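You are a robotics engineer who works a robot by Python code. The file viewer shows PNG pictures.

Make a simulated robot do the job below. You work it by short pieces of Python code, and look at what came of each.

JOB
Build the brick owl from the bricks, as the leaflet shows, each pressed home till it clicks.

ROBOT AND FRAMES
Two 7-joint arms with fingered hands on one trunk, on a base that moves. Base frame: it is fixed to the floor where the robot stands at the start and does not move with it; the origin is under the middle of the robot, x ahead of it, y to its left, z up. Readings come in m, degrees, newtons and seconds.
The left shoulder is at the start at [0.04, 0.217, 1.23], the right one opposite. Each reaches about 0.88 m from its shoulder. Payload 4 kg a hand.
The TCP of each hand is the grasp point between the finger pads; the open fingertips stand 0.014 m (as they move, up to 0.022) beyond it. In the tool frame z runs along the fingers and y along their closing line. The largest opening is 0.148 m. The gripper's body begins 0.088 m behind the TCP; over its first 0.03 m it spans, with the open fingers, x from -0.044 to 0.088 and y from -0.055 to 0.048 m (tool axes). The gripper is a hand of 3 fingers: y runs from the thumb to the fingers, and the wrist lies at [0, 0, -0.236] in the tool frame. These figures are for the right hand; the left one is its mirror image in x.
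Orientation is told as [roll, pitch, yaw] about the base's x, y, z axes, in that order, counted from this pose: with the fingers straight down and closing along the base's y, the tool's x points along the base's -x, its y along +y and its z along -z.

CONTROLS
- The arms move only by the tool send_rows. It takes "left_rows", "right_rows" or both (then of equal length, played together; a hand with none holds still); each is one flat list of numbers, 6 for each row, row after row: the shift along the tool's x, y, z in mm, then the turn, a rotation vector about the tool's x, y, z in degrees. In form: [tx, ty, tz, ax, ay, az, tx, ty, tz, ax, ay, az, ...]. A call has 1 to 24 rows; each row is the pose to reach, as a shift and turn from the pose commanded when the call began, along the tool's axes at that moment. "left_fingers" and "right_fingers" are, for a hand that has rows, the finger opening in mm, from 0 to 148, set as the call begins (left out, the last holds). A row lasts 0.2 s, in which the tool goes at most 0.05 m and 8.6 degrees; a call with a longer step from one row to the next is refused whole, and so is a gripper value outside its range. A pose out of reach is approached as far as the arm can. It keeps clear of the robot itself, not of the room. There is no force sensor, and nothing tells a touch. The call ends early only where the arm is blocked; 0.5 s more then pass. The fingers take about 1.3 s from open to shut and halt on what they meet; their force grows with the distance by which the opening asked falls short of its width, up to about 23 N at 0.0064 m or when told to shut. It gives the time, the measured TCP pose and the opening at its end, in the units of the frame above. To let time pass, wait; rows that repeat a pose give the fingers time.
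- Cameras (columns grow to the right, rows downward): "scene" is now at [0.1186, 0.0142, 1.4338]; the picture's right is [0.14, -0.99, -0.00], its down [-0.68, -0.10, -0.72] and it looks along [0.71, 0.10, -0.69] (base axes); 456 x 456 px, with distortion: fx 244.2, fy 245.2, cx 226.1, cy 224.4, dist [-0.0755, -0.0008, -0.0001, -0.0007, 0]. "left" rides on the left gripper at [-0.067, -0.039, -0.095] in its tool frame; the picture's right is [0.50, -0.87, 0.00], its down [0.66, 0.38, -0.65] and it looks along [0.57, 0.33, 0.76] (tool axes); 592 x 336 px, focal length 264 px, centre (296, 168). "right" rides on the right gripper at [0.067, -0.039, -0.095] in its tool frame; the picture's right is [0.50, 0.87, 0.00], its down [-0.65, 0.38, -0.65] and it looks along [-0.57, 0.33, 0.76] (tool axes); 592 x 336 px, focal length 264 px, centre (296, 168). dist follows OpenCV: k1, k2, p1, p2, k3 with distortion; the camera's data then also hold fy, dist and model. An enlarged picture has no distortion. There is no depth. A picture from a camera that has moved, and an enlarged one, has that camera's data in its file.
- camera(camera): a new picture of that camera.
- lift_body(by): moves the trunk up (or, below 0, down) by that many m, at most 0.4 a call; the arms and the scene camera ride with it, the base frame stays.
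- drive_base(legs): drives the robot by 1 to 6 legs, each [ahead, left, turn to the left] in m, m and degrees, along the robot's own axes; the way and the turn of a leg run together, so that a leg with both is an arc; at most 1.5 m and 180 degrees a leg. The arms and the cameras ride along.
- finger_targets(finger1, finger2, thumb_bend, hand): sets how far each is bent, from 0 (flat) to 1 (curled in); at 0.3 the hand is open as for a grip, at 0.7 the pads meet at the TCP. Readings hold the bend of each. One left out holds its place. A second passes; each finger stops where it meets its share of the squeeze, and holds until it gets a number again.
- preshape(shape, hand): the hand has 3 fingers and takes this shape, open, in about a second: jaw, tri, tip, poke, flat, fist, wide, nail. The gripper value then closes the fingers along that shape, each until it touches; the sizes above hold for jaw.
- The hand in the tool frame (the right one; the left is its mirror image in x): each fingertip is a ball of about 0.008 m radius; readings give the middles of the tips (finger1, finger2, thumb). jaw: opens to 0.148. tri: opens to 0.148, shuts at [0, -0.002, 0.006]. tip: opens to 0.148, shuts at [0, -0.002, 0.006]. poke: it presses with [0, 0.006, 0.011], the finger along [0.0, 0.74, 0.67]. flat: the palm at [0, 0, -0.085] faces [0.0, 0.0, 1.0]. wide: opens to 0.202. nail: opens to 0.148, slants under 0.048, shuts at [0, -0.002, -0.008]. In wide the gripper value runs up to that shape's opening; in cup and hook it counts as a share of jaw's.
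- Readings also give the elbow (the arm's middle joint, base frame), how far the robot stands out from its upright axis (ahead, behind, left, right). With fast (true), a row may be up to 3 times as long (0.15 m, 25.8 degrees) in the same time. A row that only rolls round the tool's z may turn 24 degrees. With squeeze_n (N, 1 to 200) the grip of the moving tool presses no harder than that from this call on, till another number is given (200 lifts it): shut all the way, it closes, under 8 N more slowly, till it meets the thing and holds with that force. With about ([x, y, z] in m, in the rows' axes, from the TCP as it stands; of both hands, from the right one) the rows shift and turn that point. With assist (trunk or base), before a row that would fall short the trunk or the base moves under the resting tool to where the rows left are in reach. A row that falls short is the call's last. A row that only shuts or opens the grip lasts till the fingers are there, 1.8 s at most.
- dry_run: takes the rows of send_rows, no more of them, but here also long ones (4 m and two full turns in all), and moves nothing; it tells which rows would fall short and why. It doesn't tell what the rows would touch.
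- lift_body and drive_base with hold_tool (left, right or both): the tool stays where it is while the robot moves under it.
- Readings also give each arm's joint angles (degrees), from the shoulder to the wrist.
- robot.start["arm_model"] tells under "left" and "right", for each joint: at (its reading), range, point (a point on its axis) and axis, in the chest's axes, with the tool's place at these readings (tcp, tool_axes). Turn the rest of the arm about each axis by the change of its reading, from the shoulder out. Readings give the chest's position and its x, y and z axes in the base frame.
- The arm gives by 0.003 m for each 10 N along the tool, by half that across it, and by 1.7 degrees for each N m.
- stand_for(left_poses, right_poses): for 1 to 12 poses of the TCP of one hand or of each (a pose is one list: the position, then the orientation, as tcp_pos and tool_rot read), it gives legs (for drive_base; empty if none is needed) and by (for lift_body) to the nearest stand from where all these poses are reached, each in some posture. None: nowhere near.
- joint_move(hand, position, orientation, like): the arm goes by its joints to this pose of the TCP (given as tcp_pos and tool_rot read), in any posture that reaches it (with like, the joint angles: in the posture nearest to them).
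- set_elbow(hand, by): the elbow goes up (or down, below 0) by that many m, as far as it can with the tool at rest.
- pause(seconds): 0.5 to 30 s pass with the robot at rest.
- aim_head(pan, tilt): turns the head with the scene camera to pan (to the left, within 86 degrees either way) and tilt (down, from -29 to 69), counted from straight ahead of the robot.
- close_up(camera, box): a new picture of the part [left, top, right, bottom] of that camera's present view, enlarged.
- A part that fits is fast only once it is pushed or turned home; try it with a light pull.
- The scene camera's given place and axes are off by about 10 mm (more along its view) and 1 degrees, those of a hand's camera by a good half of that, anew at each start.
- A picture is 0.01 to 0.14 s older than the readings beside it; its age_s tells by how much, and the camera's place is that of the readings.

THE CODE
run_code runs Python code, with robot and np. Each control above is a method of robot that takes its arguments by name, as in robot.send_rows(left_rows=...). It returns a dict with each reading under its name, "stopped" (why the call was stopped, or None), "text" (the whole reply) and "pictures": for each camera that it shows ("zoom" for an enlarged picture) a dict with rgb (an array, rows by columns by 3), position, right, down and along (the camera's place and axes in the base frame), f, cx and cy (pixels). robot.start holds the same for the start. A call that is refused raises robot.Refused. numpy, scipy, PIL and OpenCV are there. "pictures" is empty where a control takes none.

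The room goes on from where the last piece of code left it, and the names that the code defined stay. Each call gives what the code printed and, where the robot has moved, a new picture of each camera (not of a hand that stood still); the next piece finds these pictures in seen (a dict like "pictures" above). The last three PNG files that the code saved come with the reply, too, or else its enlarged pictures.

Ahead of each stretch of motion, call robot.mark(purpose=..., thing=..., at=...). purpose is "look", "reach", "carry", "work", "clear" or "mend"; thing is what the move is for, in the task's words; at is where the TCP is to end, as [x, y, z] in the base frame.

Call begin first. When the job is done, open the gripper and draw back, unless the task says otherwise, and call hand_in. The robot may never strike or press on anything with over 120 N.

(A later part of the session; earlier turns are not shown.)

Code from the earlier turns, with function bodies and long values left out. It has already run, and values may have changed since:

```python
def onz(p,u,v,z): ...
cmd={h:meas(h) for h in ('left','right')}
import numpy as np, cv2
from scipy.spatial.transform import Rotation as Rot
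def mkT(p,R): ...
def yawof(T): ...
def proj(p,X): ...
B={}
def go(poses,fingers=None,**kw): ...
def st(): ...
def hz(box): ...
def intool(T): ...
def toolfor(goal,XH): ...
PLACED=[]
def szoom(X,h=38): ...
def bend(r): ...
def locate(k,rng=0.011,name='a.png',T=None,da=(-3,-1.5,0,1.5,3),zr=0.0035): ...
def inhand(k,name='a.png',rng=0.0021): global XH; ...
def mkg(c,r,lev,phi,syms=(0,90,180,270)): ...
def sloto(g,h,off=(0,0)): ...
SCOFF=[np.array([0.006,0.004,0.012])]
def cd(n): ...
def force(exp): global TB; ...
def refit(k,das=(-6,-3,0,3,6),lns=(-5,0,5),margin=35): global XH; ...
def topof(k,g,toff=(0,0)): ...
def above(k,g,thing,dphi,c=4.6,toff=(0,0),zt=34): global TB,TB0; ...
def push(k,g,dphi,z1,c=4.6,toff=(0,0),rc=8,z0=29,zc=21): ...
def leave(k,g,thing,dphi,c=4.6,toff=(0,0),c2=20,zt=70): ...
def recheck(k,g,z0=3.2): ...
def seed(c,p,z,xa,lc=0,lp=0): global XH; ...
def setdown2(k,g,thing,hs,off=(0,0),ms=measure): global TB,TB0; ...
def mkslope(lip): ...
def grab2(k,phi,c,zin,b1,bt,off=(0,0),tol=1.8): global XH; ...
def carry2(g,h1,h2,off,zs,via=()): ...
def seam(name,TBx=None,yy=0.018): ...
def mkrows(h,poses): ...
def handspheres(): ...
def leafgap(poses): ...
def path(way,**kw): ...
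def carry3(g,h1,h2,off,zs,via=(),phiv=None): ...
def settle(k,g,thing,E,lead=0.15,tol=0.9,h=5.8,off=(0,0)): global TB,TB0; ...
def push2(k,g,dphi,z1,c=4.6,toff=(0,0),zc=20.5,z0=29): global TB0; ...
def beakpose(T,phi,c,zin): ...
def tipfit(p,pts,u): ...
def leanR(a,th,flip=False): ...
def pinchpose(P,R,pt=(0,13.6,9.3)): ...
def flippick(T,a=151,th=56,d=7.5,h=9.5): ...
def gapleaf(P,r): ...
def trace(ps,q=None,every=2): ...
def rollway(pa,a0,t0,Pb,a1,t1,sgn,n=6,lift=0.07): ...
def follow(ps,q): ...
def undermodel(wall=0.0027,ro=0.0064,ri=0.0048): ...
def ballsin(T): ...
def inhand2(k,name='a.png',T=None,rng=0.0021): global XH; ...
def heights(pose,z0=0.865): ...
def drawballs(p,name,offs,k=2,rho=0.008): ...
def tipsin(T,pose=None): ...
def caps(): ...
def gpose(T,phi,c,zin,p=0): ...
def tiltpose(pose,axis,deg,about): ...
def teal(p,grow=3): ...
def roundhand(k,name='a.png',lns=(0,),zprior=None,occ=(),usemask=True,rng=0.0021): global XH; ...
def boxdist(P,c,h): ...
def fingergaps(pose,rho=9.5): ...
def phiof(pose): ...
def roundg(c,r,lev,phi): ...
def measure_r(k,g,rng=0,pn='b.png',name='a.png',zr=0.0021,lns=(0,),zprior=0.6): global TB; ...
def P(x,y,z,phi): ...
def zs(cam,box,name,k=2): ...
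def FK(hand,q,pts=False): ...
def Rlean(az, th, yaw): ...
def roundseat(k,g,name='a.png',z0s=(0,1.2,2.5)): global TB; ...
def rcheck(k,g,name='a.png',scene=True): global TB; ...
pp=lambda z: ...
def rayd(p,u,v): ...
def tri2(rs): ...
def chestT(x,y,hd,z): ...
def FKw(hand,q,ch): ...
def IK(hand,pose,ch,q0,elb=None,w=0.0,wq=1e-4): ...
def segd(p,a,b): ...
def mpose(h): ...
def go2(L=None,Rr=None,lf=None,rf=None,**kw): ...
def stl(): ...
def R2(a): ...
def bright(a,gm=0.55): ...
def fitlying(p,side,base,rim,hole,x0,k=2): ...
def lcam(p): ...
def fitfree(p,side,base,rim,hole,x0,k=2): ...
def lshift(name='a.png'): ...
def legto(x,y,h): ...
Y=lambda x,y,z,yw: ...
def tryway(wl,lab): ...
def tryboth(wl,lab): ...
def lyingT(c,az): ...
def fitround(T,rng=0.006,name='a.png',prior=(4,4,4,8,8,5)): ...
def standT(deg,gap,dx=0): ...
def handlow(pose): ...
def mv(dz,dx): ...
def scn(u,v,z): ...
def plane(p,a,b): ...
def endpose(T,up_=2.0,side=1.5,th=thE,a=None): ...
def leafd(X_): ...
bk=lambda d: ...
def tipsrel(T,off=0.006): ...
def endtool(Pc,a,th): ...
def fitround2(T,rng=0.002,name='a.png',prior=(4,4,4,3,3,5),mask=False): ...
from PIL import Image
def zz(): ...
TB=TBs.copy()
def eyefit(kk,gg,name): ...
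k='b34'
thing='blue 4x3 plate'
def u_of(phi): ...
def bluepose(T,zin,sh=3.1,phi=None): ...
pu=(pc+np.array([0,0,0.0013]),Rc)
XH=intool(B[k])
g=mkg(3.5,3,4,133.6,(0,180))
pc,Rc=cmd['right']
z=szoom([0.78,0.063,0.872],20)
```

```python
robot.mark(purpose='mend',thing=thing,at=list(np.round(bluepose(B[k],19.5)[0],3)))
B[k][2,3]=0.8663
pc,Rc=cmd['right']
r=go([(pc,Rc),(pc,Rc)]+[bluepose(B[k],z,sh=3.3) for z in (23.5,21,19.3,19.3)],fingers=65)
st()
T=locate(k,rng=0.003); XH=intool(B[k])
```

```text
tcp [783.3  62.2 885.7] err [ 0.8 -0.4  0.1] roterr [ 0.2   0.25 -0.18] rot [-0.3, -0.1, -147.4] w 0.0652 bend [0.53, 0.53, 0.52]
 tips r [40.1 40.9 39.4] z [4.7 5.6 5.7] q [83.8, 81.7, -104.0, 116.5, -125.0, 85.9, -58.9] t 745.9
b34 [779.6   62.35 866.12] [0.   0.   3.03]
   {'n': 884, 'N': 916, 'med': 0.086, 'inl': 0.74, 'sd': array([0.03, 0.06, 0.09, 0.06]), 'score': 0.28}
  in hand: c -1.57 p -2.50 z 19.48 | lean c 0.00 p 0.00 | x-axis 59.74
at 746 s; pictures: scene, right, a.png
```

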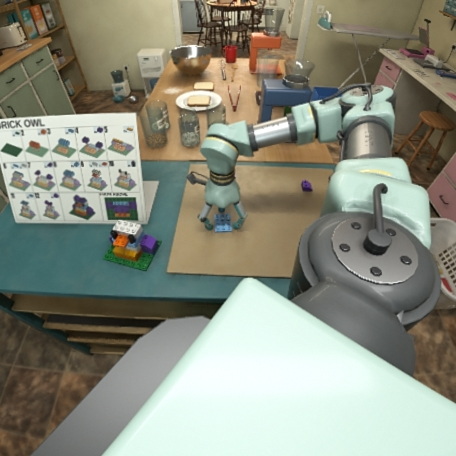

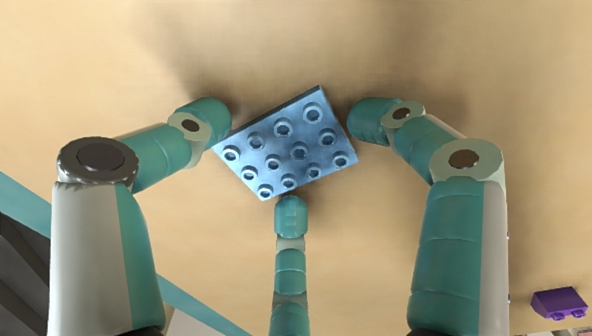

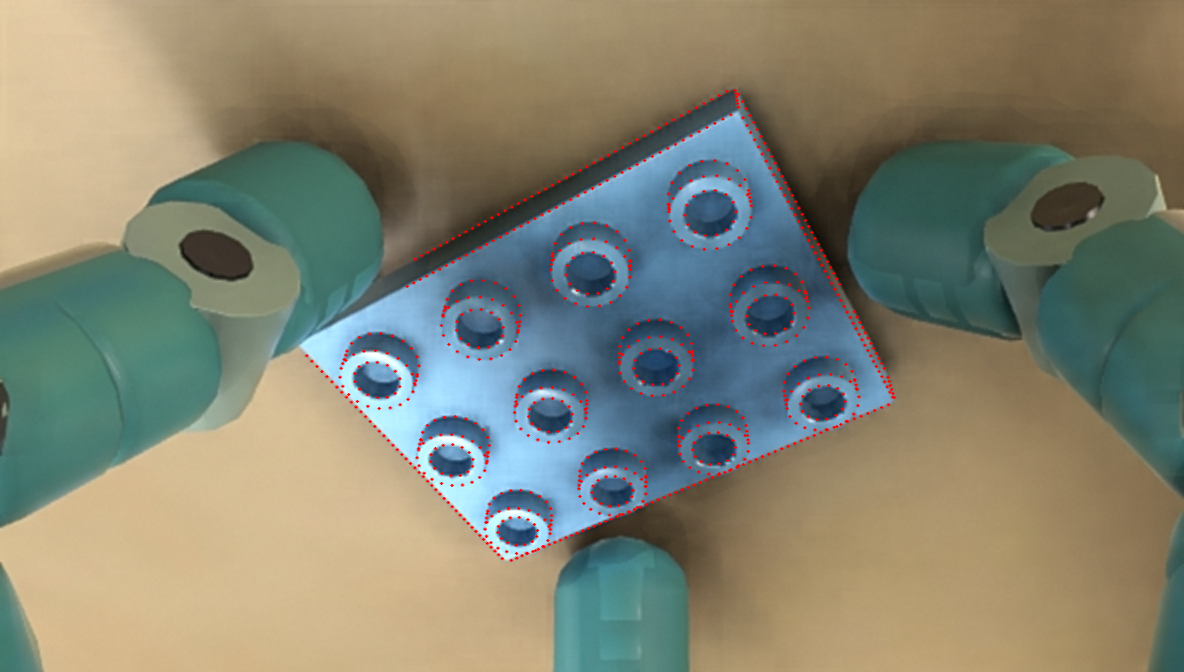

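```python
pc,Rc=cmd['right']
r=go([(pc,Rc)],fingers=44,squeeze_n=5)
st()
r=robot.pause(seconds=0.5); print(r['right_gripper_width'],r['right_fingertips'])
res=inhand(k,rng=0.003)
z=szoom([0.78,0.063,0.872],16); Image.fromarray(z['rgb']).resize((912,912),Image.BICUBIC).save('b.png')
```

```text
tcp [783.   63.4 886.8] err [0.5 0.8 1.2] roterr [ 0.25  0.16 -0.18] rot [-0.3, 0.0, -147.4] w 0.0489 bend [0.58, 0.58, 0.57]
 tips r [30.5 29.6 30.7] z [5.  5.3 4.9] q [84.0, 81.8, -103.9, 116.5, -125.0, 86.0, -59.1] t 747.2
0.0484 [[0.0255, 0.0147, 0.005], [-0.0254, 0.0152, 0.0053], [0.0, -0.0307, 0.0049]]
b34 {'n': 673, 'N': 691, 'med': 0.075, 'inl': 0.79, 'sd': array([0.06, 0.11, 0.15, 0.17, 0.13, 0.07])}
  in hand: c -1.45 p -4.67 z 20.81 | lean c -0.00 p -0.12 | x-axis 60.66
at 748 s; pictures: scene, right, a.png, b.png
```

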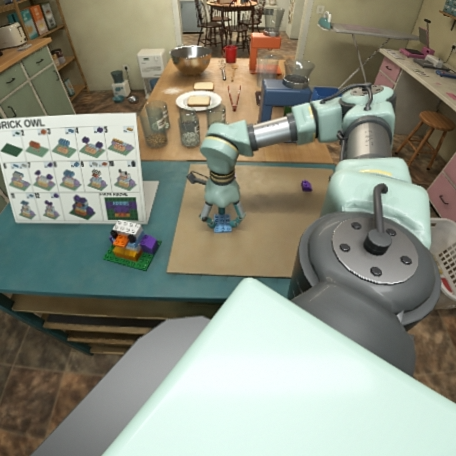

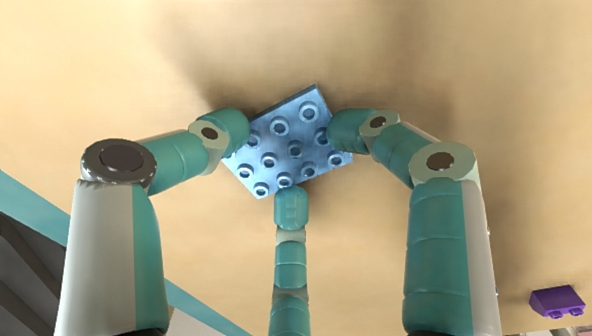

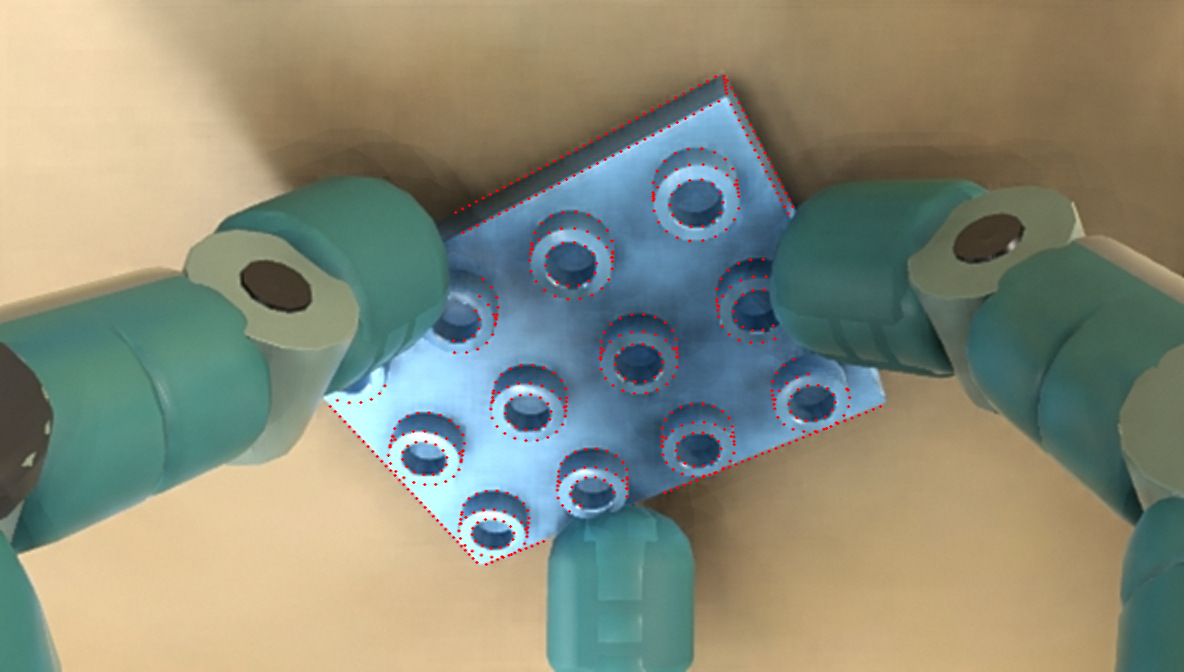

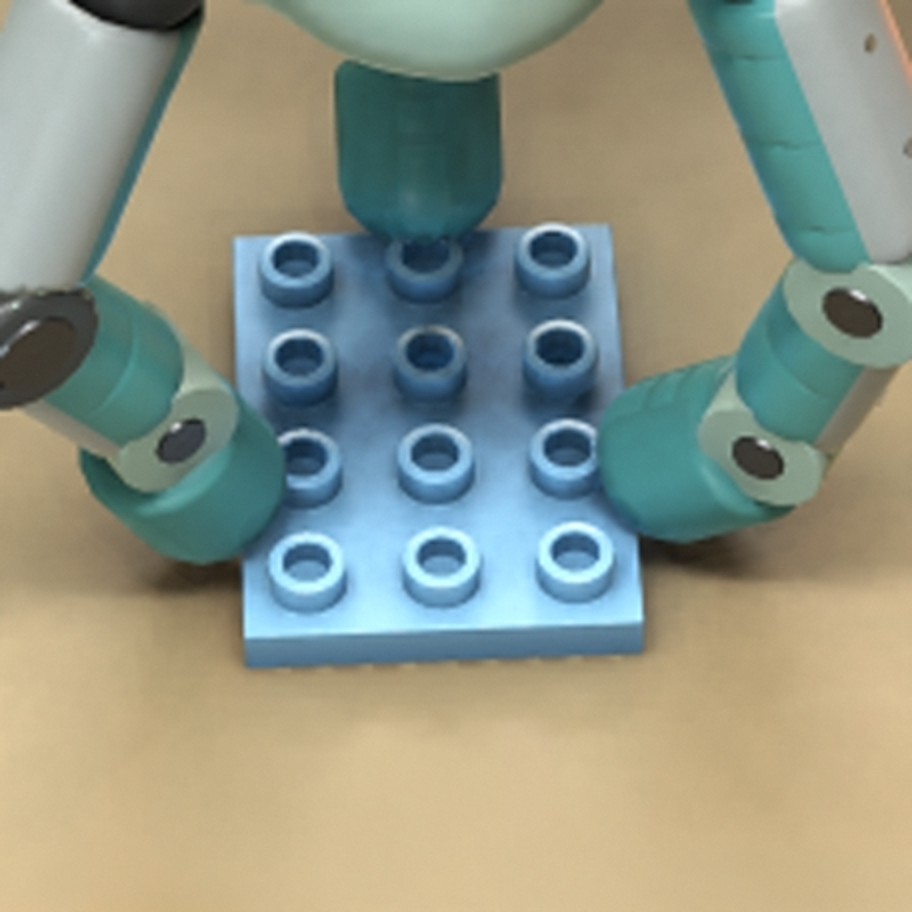

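```python
print(SCOFF)
z=robot.close_up(camera='scene',box=[95,215,215,310])['pictures']['zoom']
Image.fromarray(z['rgb']).resize((912,912),Image.BICUBIC).save('b.png')
print({a:b for a,b in z.items() if a!='rgb'})
for nm,T in PLACED: print(nm,np.round(T[:3,3]*1000,1),round(yawof(T)))
```

```text
[array([-0.0062,  0.0023,  0.0169])]
{'position': array([0.3195, 0.0691, 1.4216]), 'right': array([-0.0282, -0.9996,  0.0021]), 'down': array([-0.7672,  0.0203, -0.6411]), 'along': array([ 0.6408, -0.0197, -0.7675]), 'f': 895.5, 'cx': 496.4, 'cy': 83.8, 'age_s': 0.024}
o22 [-16.  -16.    5.8] 180
o22b [ 16.  -16.    5.8] 180
b24 [ 0.  16.   5.8] 180
p22b [-48.   16.    5.8] -90
p22a [48.  16.   5.8] 90
tile1 [-16. -24.  25.] 180
tile2 [ 16. -24.  25.] 180
b14 [ 0. 24. 25.] 180
w24b [ 0. -0. 25.] 180
slopeC [-48.  16.  25.] 180
slopeD [48. 16. 25.] 0
b23a [-16.    8.   44.2] 180
b23b [16.   8.  44.2] 180
oplate [ -0.  -16.   63.4] 90
w24a [ 0.  16.  63.4] 180
blk2 [-24.   -8.   63.4] 116
blk1 [24.  -8.  63.4] 155
at 748 s; pictures: b.png
```

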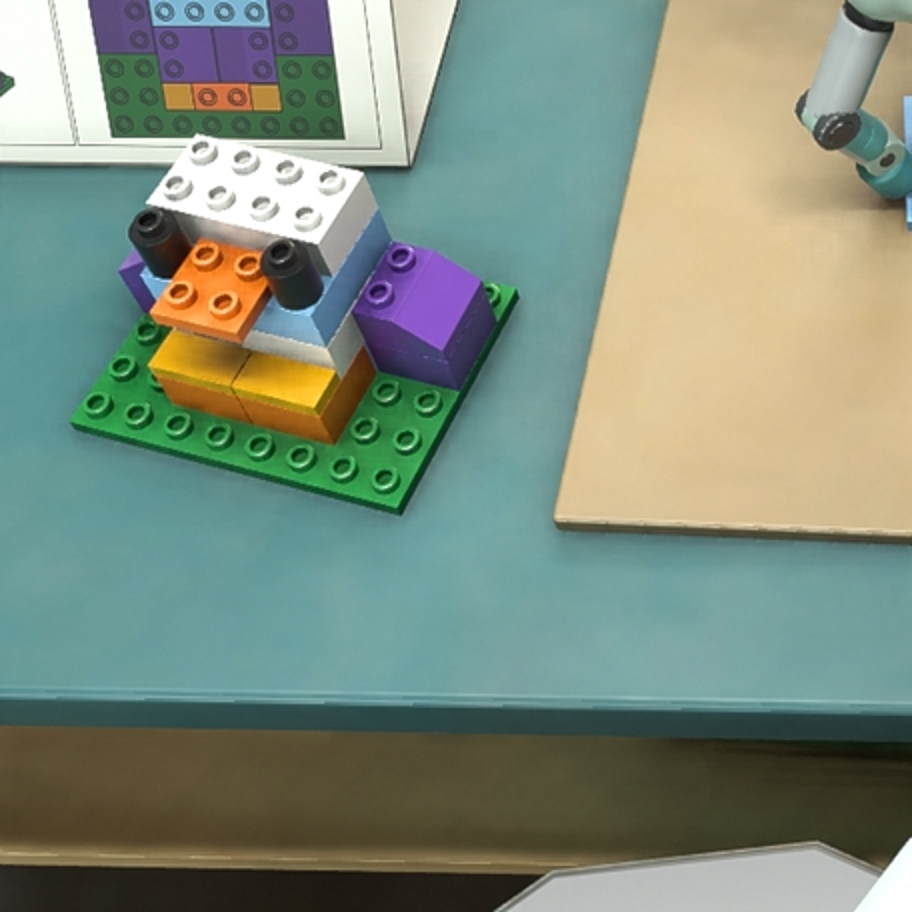

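```python
def gp_(u,v,zz): return np.array(onz(z,u/2-0.25,v/2-0.25,zz))
zt=TB[2,3]+0.0058
for (u,v),c_ in (((400,507),(64,-48)),((518,288),(64,48)),((71,421),(-64,-48))):
    a=gp_(u,v,zt); b=(TB@np.array([c_[0]/1000,c_[1]/1000,0.0058,1]))[:3]
    print(np.round(a*1000,1),np.round(b*1000,1),np.round((b-a)*1000,1))
for nm,(u,v),zz_ in (('corner',(554,519),0.8655),('left',(665,5),0.8655),('front',(910,533),0.8655),('table',(400,697),0.858),('table',(880,708),0.858)):
    print(nm,np.round(gp_(u,v,zz_)*1000,1))
hs=handspheres(); print(type(hs), len(hs)); print(np.round(np.array([np.r_[np.ravel(h[0]),h[1]] for h in hs])*1000,0) if isinstance(hs,list) else hs)
```

```text
[636.2 266.8 863.7] [629.4 259.7 863.7] [-6.9 -7.2  0. ]
[730.2 239.  863.7] [721.4 232.5 863.7] [-8.7 -6.4  0. ]
[674.7 392.5 863.7] [665.5 382.4 863.7] [ -9.2 -10.    0. ]
corner [629.  211.9 865.5]
left [880.6 195.8 865.5]
front [620.3  88.2 865.5]
table [568.8 255.9 858. ]
table [560.7  98.2 858. ]
<class 'list'> 13
[[  75.  -43. -100.   35.]
 [   0.    0. -110.   60.]
 [   0.    0. -170.   50.]
 [   0.    0. -250.   60.]
 [  30.   18.   10.   12.]
 [  45.   27.  -15.   13.]
 [  47.   28.  -50.   14.]
 [ -30.   18.   10.   12.]
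 [ -45.   27.  -15.   13.]
 [ -47.   28.  -50.   14.]
 [   0.  -36.   10.   12.]
 [   0.  -53.  -15.   13.]
 [   0.  -55.  -50.   14.]]
at 748 s; pictures: none, as the robot has not moved
```

```python
CN=np.array([0.623,0.206]); azb=-48.8
eb=np.array([np.cos(np.radians(azb)),np.sin(np.radians(azb))])
pc,Rc=cmd['right']; zdrag=pc[2]
Tc=np.eye(4); Tc[:3,:3]=Rc; Tc[:3,3]=pc
Tpl=Tc@XH
print(np.round(Tpl[:3,3]*1000,1),yawof(Tpl),phiof(cmd['right']))
def dragpose(xy,yaw):
    d=Rot.from_euler('z',yaw-yawof(Tpl),degrees=True).as_matrix()
    off=d@(pc-Tpl[:3,3])
    return (np.array([xy[0]+off[0],xy[1]+off[1],zdrag]),d@Rc)
tgt=CN+eb*0.05
ss=[0.04,0.13,0.26,0.41,0.56,0.71,0.84,0.94,1.0]
w=[dragpose(Tpl[:2,3]+(tgt-Tpl[:2,3])*s,yawof(Tpl)+(azb-yawof(Tpl))*s) for s in ss]
fin=dragpose(CN+eb*0.012,azb)
# clearance of the hand to the owl at the end of the slide
def owlgap(pose,sph):
    Ti=np.linalg.inv(TB); best=(1e9,None)
    boxes=[((0,0,5),(64,48,5.1)),((48,16,24),(16,16,24.5)),((0,0,45),(32,32,42))]
    for i,(c_,r_) in enumerate(sph):
        W=pose[0]+pose[1]@np.array(c_); L=(Ti@np.r_[W,1])[:3]*1000
        for bc,bh in boxes:
            d=np.linalg.norm(np.maximum(np.abs(L-np.array(bc))-np.array(bh),0))-r_*1000
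            if d<best[0]: best=(round(d,1),i)
    return best
print(owlgap(w[-1],hs),owlgap(fin,hs),phiof(fin))
ps,ok=path([w[3],w[-1],fin]); print(ok)
```

```text
[777.7  63.4 864.8] 2.118835565474115 62.77519540150927
(np.float64(17.5), 11) (np.float64(12.8), 11) 11.856359836035166
rows 10 leaflet gap 94
True
at 748 s; pictures: scene
```

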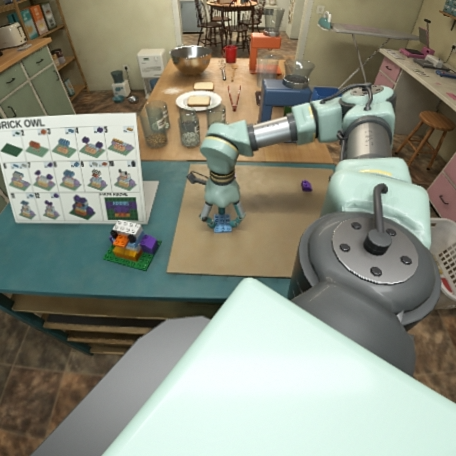

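```python
robot.mark(purpose='work',thing='blue 4x3 plate (slide to the corner of the mat)',at=list(np.round(fin[0],3)))
r=go(w[:3])
st()
res=inhand(k,rng=0.003)
z2=robot.close_up(camera='scene',box=[145,180,265,300])['pictures']['zoom']
Image.fromarray(z2['rgb']).resize((912,912),Image.BICUBIC).save('b.png')
```

```text
tcp [752.8  86.9 888.1] err [ 2.2 -1.9  2.5] roterr [-0.03 -0.22  0.06] rot [0.1, 0.2, -160.4] w 0.0479 bend [0.59, 0.59, 0.57]
 tips r [28.2 29.3 30.7] z [5.6 5.6 4.9] q [84.2, 78.1, -104.0, 121.6, -127.8, 87.8, -37.6] t 749.0
b34 {'n': 638, 'N': 668, 'med': 0.082, 'inl': 0.77, 'sd': array([0.08, 0.09, 0.15, 0.17, 0.15, 0.07])}
  in hand: c -1.48 p -4.93 z 21.15 | lean c 0.19 p 0.15 | x-axis 61.98
at 749 s; pictures: scene, right, a.png, b.png
```

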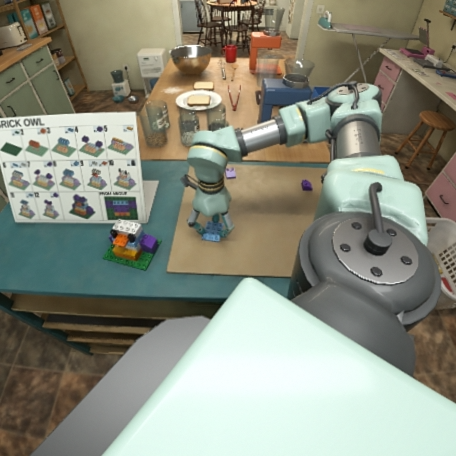

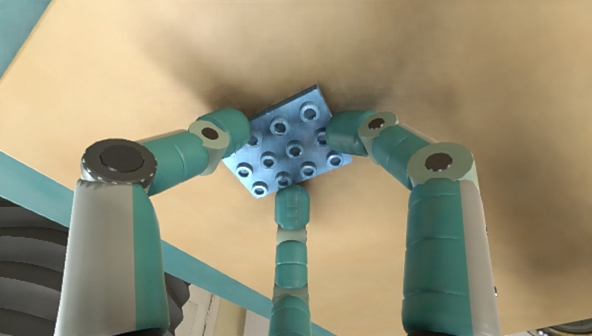

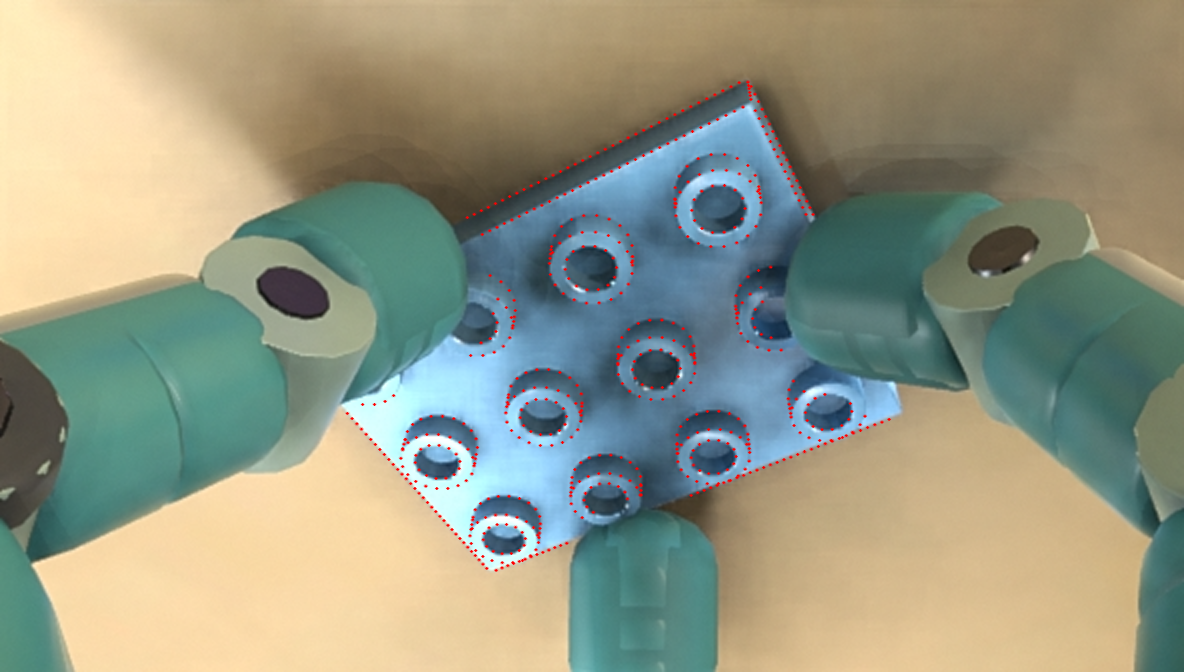

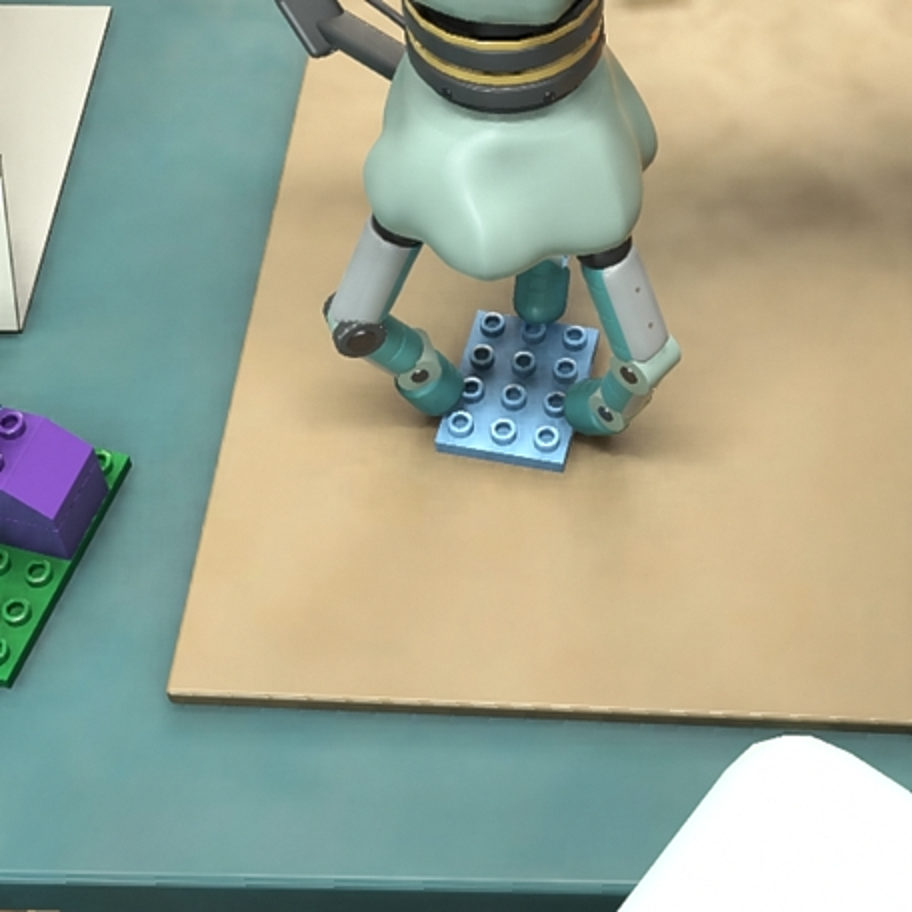

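```python
zdrag+=0.001
ss=[0.32,0.44,0.58,0.72,0.85,0.95,1.0]
w=[dragpose(Tpl[:2,3]+(tgt-Tpl[:2,3])*s,yawof(Tpl)+(azb-yawof(Tpl))*s) for s in ss]
r=go(w)
st()
res=inhand(k,rng=0.003)
z2=robot.close_up(camera='scene',box=[115,190,225,300])['pictures']['zoom']
Image.fromarray(z2['rgb']).resize((912,912),Image.BICUBIC).save('b.png')
```

```text
tcp [659.9 164.2 886.8] err [1.6 0.1 0.2] roterr [-0.16 -0.16  0.04] rot [0.1, 0.2, 161.9] w 0.048 bend [0.59, 0.59, 0.57]
 tips r [28.2 29.1 30.7] z [5.3 4.9 4.9] q [79.4, 61.8, -99.3, 129.7, -134.8, 94.8, 21.8] t 750.8
b34 {'n': 642, 'N': 673, 'med': 0.089, 'inl': 0.72, 'sd': array([0.12, 0.03, 0.15, 0.14, 0.17, 0.08])}
  in hand: c -1.31 p -5.28 z 21.41 | lean c 0.04 p 0.08 | x-axis 62.31
at 751 s; pictures: scene, right, a.png, b.png
```

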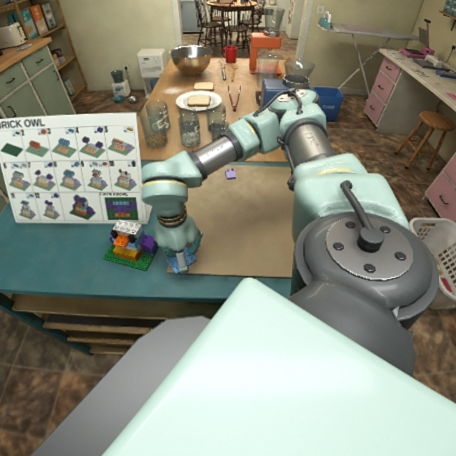

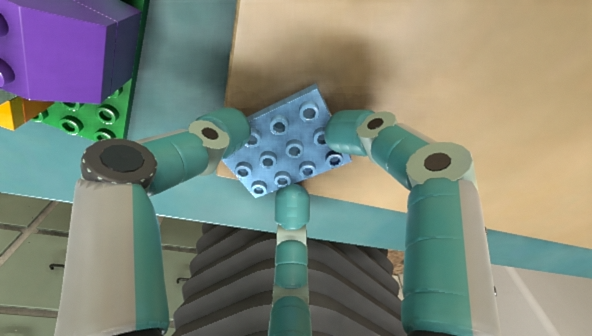

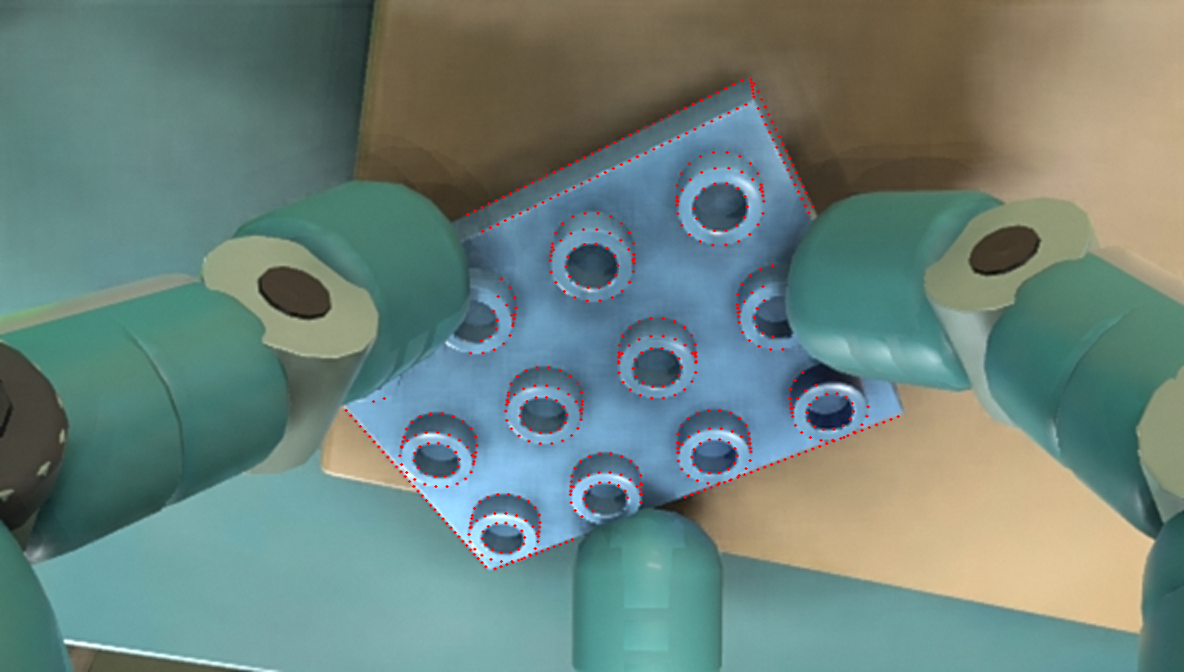

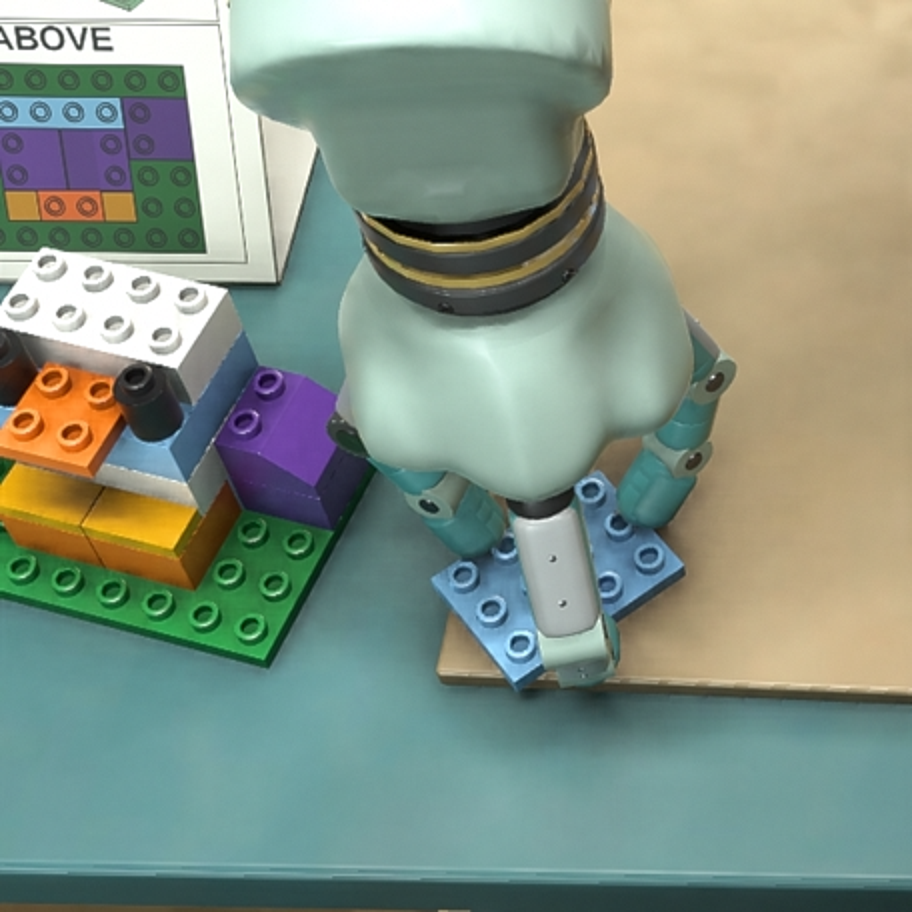

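```python
def Tcmd():
    T=np.eye(4); T[:3,:3]=cmd['right'][1]; T[:3,3]=cmd['right'][0]; return T
Tp=Tcmd()@XH
print(np.round(Tp[:3,3]*1000,1),yawof(Tp))
pz=hz([180,20,470,230])
print({a:b for a,b in pz.items() if a!='rgb'}, pz['rgb'].shape)
im=Image.fromarray(pz['rgb']).resize((1184,672),Image.BICUBIC)
from PIL import ImageDraw
d=ImageDraw.Draw(im)
def dl(P,col):
    uv=np.array(proj(pz,np.array(P)))
    if uv.shape[0]==2 and uv.shape[-1]!=2: uv=uv.T
    for u,v in uv[:,:2]: d.ellipse([2*u+0.5-1.5,2*v+0.5-1.5,2*u+0.5+1.5,2*v+0.5+1.5],fill=col)
zm=Tp[2,3]
e1=np.array([np.cos(np.radians(-3.7)),np.sin(np.radians(-3.7))]); e2=np.array([e1[1],-e1[0]])
dl([[*(CN+e1*t),zm] for t in np.arange(0,0.12,0.005)],'red'); dl([[*(CN+e2*t),zm] for t in np.arange(0,0.16,0.005)],'red')
dl([(Tp@[x,y,0.0064,1])[:3] for x in (-0.032,0.032) for y in (-0.024,0.024)],'yellow')
im.save('a.png')
```

```text
[656.  169.  865.2] -50.45457199325525
{'position': array([0.7409, 0.1802, 0.9854]), 'right': array([ 0.2146, -0.9767,  0.0059]), 'down': array([-0.7462, -0.1601,  0.6461]), 'along': array([-0.6301, -0.1431, -0.7632]), 'f': 422.4, 'cx': 249.6, 'cy': 236.8, 'age_s': 0.033, 'rep': array([[ 0.9506, -0.3105,  0.0028,  0.6595],
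       [-0.3105, -0.9506, -0.0012,  0.164 ],
       [ 0.0031,  0.0002, -1.    ,  0.8882],
       [ 0.    ,  0.    ,  0.    ,  1.    ]]), 'caps': [(array([0.6783, 0.1414, 0.8783]), array([0.6883, 0.1302, 0.897 ]), 0.0118), (array([0.6883, 0.1302, 0.897 ]), array([0.6963, 0.1212, 0.927 ]), 0.013), (array([0.6963, 0.1212, 0.927 ]), array([0.685 , 0.1343, 0.9766]), 0.014), (array([0.628 , 0.1569, 0.8787]), array([0.6134, 0.1538, 0.8975]), 0.0118), (array([0.6134, 0.1538, 0.8975]), array([0.6017, 0.1513, 0.9275]), 0.013), (array([0.6017, 0.1513, 0.9275]), array([0.6192, 0.1559, 0.9766]), 0.014), (array([0.6685, 0.1952, 0.8787]), array([0.6731, 0.2091, 0.8977]), 0.0118), (array([0.6731, 0.2091, 0.8977]), array([0.6768, 0.2205, 0.9277]), 0.013), (array([0.6768, 0.2205, 0.9277]), array([0.6708, 0.2021, 0.9766]), 0.014)], 'cmd': array([[ 0.9503, -0.3114,  0.    ,  0.6583],
       [-0.3114, -0.9503,  0.    ,  0.1641],
       [ 0.    ,  0.    , -1.    ,  0.8866],
       [ 0.    ,  0.    ,  0.    ,  1.    ]])} (336, 592, 3)
at 751 s; pictures: a.png
```

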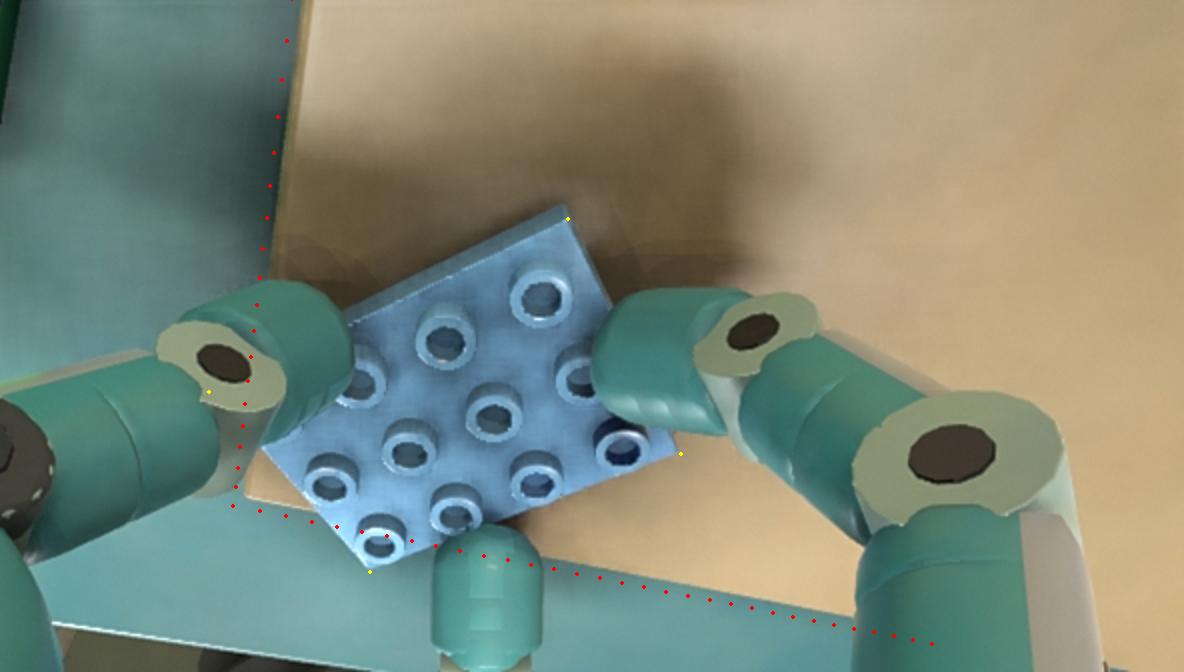

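```python
def hp(u,v,zz=None): return np.array(onz(pz,u/2-0.25,v/2-0.25,zm-0.001 if zz is None else zz))
c_=hp(243,497); l1=hp(302,0); f1=hp(858,617); l2=hp(270,275); f2=hp(543,557)
print(np.round(c_*1000,1),np.round(l1*1000,1),np.round(l2*1000,1),np.round(f1*1000,1),np.round(f2*1000,1))
print(np.degrees(np.arctan2(*(l1-c_)[1::-1])),np.degrees(np.arctan2(*(f1-c_)[1::-1])))
print([ (r_, round(float(bend(r_)),3)) for r_ in (10,15,20,25,30,35,40,45,50,60,82)])
```

```text
[624.8 204.5 864.2] [712.7 199.1 864.2] [673.1 201.4 864.2] [617.   71.5 864.2] [620.9 144.  864.2]
-3.4928735782527793 -93.34088641979119
[(10, 0.689), (15, 0.662), (20, 0.635), (25, 0.608), (30, 0.581), (35, 0.554), (40, 0.527), (45, 0.5), (50, 0.473), (60, 0.419), (82, 0.3)]
at 751 s; pictures: none, as the robot has not moved
```

```python
CN=np.array([0.6248,0.2045]); azb=-48.4
eb=np.array([np.cos(np.radians(azb)),np.sin(np.radians(azb))])
pc,Rc=cmd['right']; Tpl=Tp.copy()
tgt=CN+eb*0.011
w=[dragpose(Tpl[:2,3]+(tgt-Tpl[:2,3])*s,yawof(Tpl)+(azb-yawof(Tpl))*s) for s in (0.2,0.55,0.85,1.0)]
print(owlgap(w[-1],hs))
r=go(w)
st()
res=inhand(k,rng=0.003)
Tp=Tcmd()@XH; print(np.round(Tp[:3,3]*1000,1),yawof(Tp),np.round(tgt*1000,1))
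z2=robot.close_up(camera='scene',box=[115,200,215,300])['pictures']['zoom']
Image.fromarray(z2['rgb']).resize((912,912),Image.BICUBIC).save('b.png')
```

```text
(np.float64(13.3), 11)
tcp [634.7 190.2 886.7] err [ 0.1 -1.3  0.1] roterr [-0.07  0.12 -0.21] rot [0.1, -0.1, 163.7] w 0.048 bend [0.59, 0.59, 0.57]
 tips r [28.2 29.1 30.7] z [5.3 4.9 4.9] q [79.0, 55.9, -98.5, 129.5, -135.5, 96.3, 24.8] t 752.3
b34 {'n': 646, 'N': 673, 'med': 0.09, 'inl': 0.71, 'sd': array([0.12, 0.04, 0.15, 0.15, 0.17, 0.07])}
  in hand: c -1.22 p -5.21 z 21.20 | lean c -0.38 p -0.17 | x-axis 62.38
[632.2 196.2 865.4] -48.46617882322697 [632.1 196.3]
at 752 s; pictures: scene, right, a.png, b.png
```

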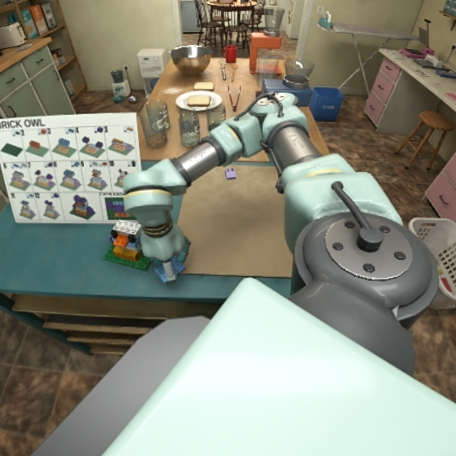

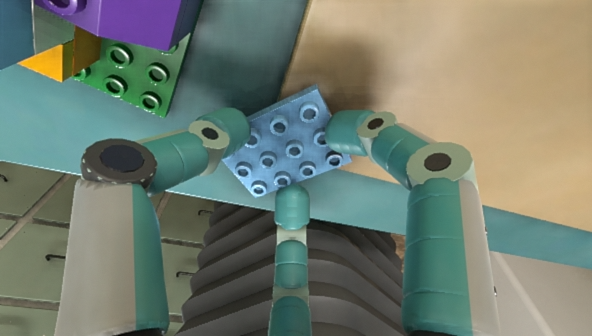

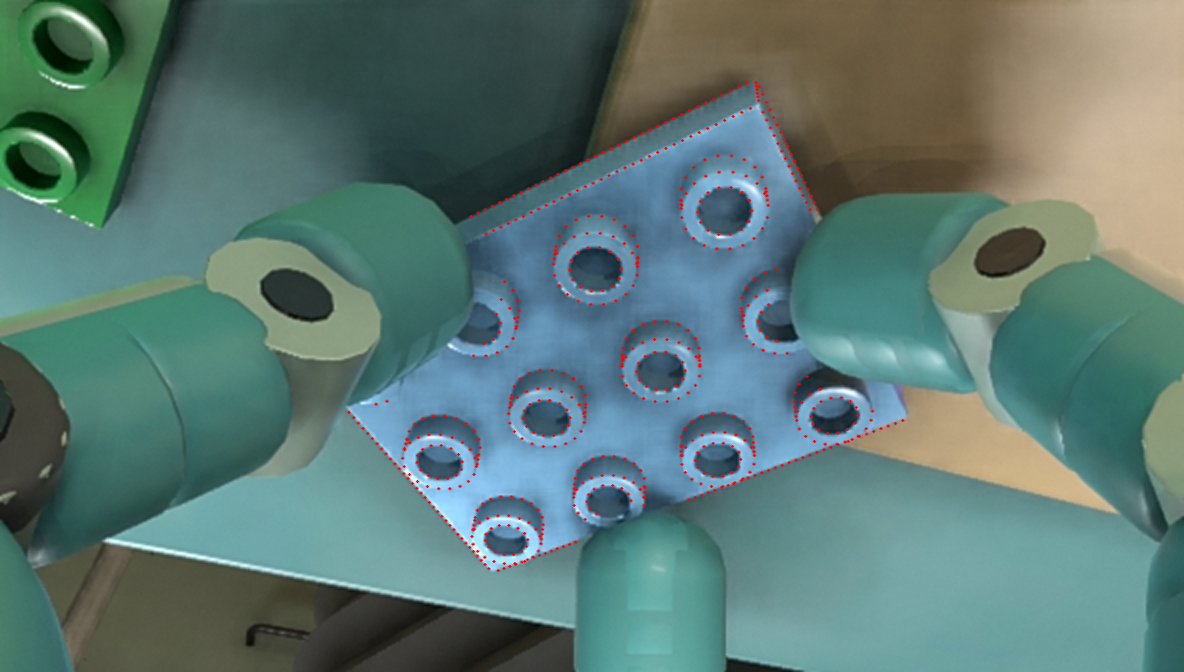

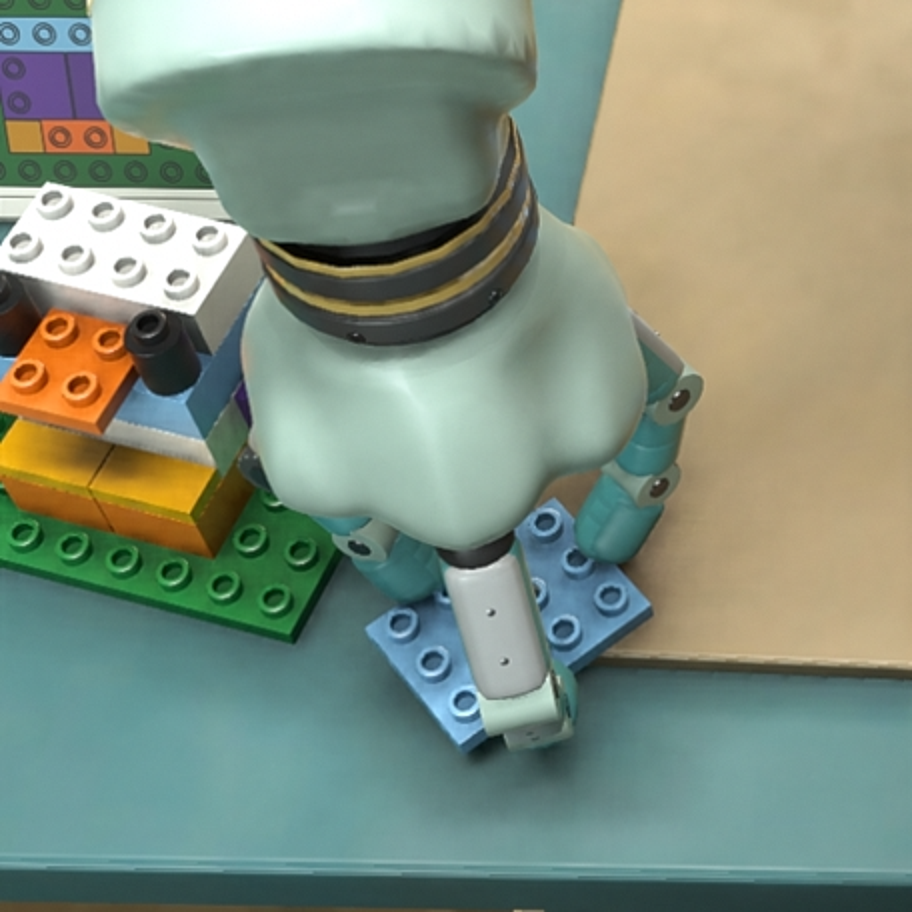

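```python
pz=hz([180,20,470,230]); zm=Tp[2,3]
im=Image.fromarray(pz['rgb']).resize((1184,672),Image.BICUBIC); d=ImageDraw.Draw(im)
e1=np.array([np.cos(np.radians(-3.4)),np.sin(np.radians(-3.4))]); e2=np.array([e1[1],-e1[0]])
dl([[*(CN+e1*t),zm-0.001] for t in np.arange(0,0.12,0.005)],'red'); dl([[*(CN+e2*t),zm-0.001] for t in np.arange(0,0.16,0.005)],'red')
dl([(Tp@[x,y,0.0064,1])[:3] for x in (-0.032,0.032) for y in (-0.024,0.024)]+[Tp[:3,3]],'yellow')
im.save('a.png')
B[k]=Tp.copy()
def hsph(r1,r2,rt):
    out=[((0.075,-0.043,-0.1),0.035),((0,0,-0.11),0.06),((0,0,-0.17),0.05)]
    for rr,dv in ((r1,(0.866,0.5)),(r2,(-0.866,0.5)),(rt,(0,-1))):
        pts=[(rr+2,9.5,11.5),(rr+15,-10,13),(min(rr+29,0.55*rr+43),-40,14)]
        pts+= [tuple((np.array(pts[0])+np.array(pts[1]))/2),tuple((np.array(pts[1])+np.array(pts[2]))/2)]
        for a,zz_,ra in pts: out.append(((a*dv[0]/1000,a*dv[1]/1000,zz_/1000),ra/1000))
    return out
phi=yawof(Tp)
gp=gpose(Tp,phi,16,12.5,0)
pc,Rc=cmd['right']
up1=(pc+np.array([0,0,0.004]),Rc); up2=(pc+np.array([0,0,0.016]),Rc)
hov=gpose(Tp,phi,16,36,0)
ps,ok=path([up2,hov]); print(ok,np.round(gp[0]*1000,1))
print([owlgap(p,hsph(41,41,41)) for p in [(pc,Rc)]+ps+[gp]])
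```

```text
rows 10 leaflet gap 115
True [621.6 208.2 877.9]
[(np.float64(11.3), 17), (np.float64(11.9), 14), (np.float64(7.6), 14), (np.float64(3.5), 14), (np.float64(0.3), 14), (np.float64(-1.3), 14), (np.float64(-0.6), 14), (np.float64(1.8), 14), (np.float64(4.9), 14), (np.float64(8.6), 14), (np.float64(12.8), 14), (np.float64(9.6), 17)]
at 752 s; pictures: scene, a.png
```

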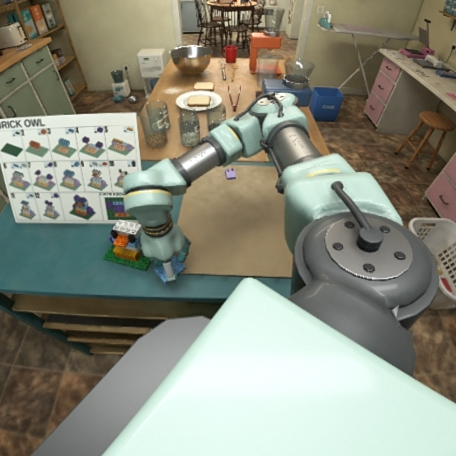

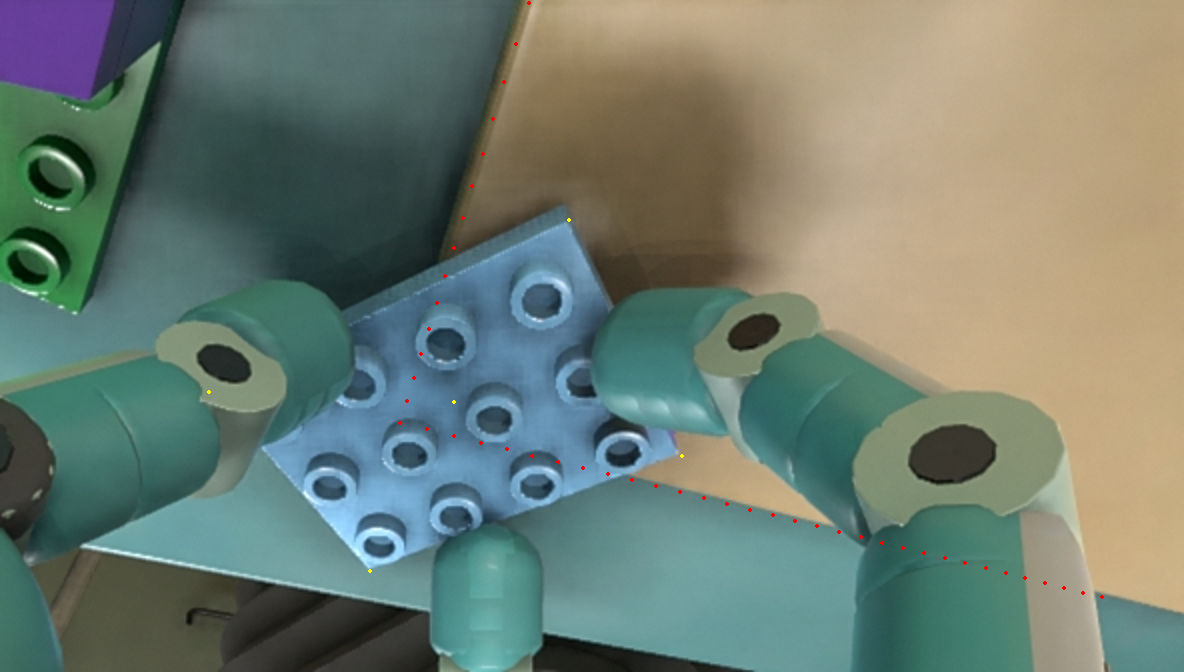

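```python
mid=gpose(mkT([0.624,0.187,0.8654],np.eye(3)),-20,0,42)
ps,ok=path([up2,mid,hov]); print(ok)
print([float(owlgap(p,hsph(41,41,41))[0]) for p in ps+[gp]])
print([np.round(p[0]*1000) for p in ps])
```

```text
rows 10 leaflet gap 115
True
[12.1, 9.2, 7.5, 7.9, 10.5, 13.3, 12.6, 12.1, 12.2, 12.8, 9.6]
[array([634., 191., 901.]), array([632., 190., 904.]), array([630., 190., 905.]), array([628., 189., 906.]), array([626., 188., 907.]), array([624., 188., 907.]), array([623., 193., 906.]), array([623., 198., 904.]), array([622., 203., 903.]), array([622., 208., 901.])]
at 752 s; pictures: scene
```

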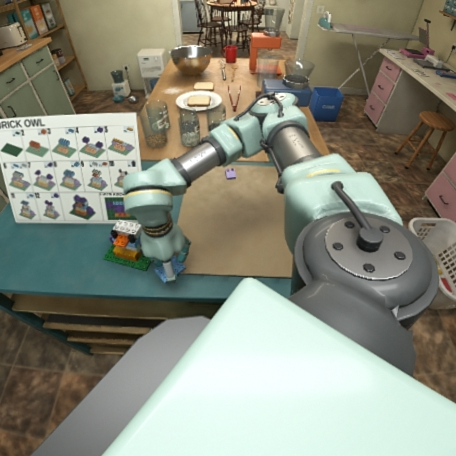

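```python
robot.mark(purpose='reach',thing=thing,at=list(np.round(gp[0],3)))
pc,Rc=cmd['right']
r=go([(pc+np.array([0,0,d]),Rc) for d in (0.0,0.001,0.004,0.010)]+ps,fingers=66)
st()
T=locate(k,rng=0.004); XH=intool(B[k])
pz=hz([180,20,470,230]); zm=B[k][2,3]
im=Image.fromarray(pz['rgb']).resize((1184,672),Image.BICUBIC); d=ImageDraw.Draw(im)
dl([[*(CN+e1*t),zm-0.001] for t in np.arange(0,0.12,0.005)],'red'); dl([[*(CN+e2*t),zm-0.001] for t in np.arange(0,0.16,0.005)],'red')
im.save('b.png')
```

```text
tcp [622.2 207.1 900.9] err [ 0.6 -1.1 -0.5] roterr [-0.14  0.18  0.07] rot [0.2, 0.1, 101.6] w 0.066 bend [0.52, 0.52, 0.52]
 tips r [41.1 41.3 40.6] z [5.9 5.9 6.4] q [72.1, 52.6, -86.7, 129.3, -139.4, 107.1, 83.2] t 756.7
b34 [631.85 195.97 866.02] [  0.26  -0.32 -48.87]
   {'n': 874, 'N': 893, 'med': 0.079, 'inl': 0.79, 'sd': array([0.03, 0.03, 0.09, 0.05]), 'score': 0.294}
  in hand: c 15.96 p 0.44 z 35.37 | lean c -0.33 p 0.26 | x-axis 0.40
at 757 s; pictures: scene, right, a.png, b.png
```

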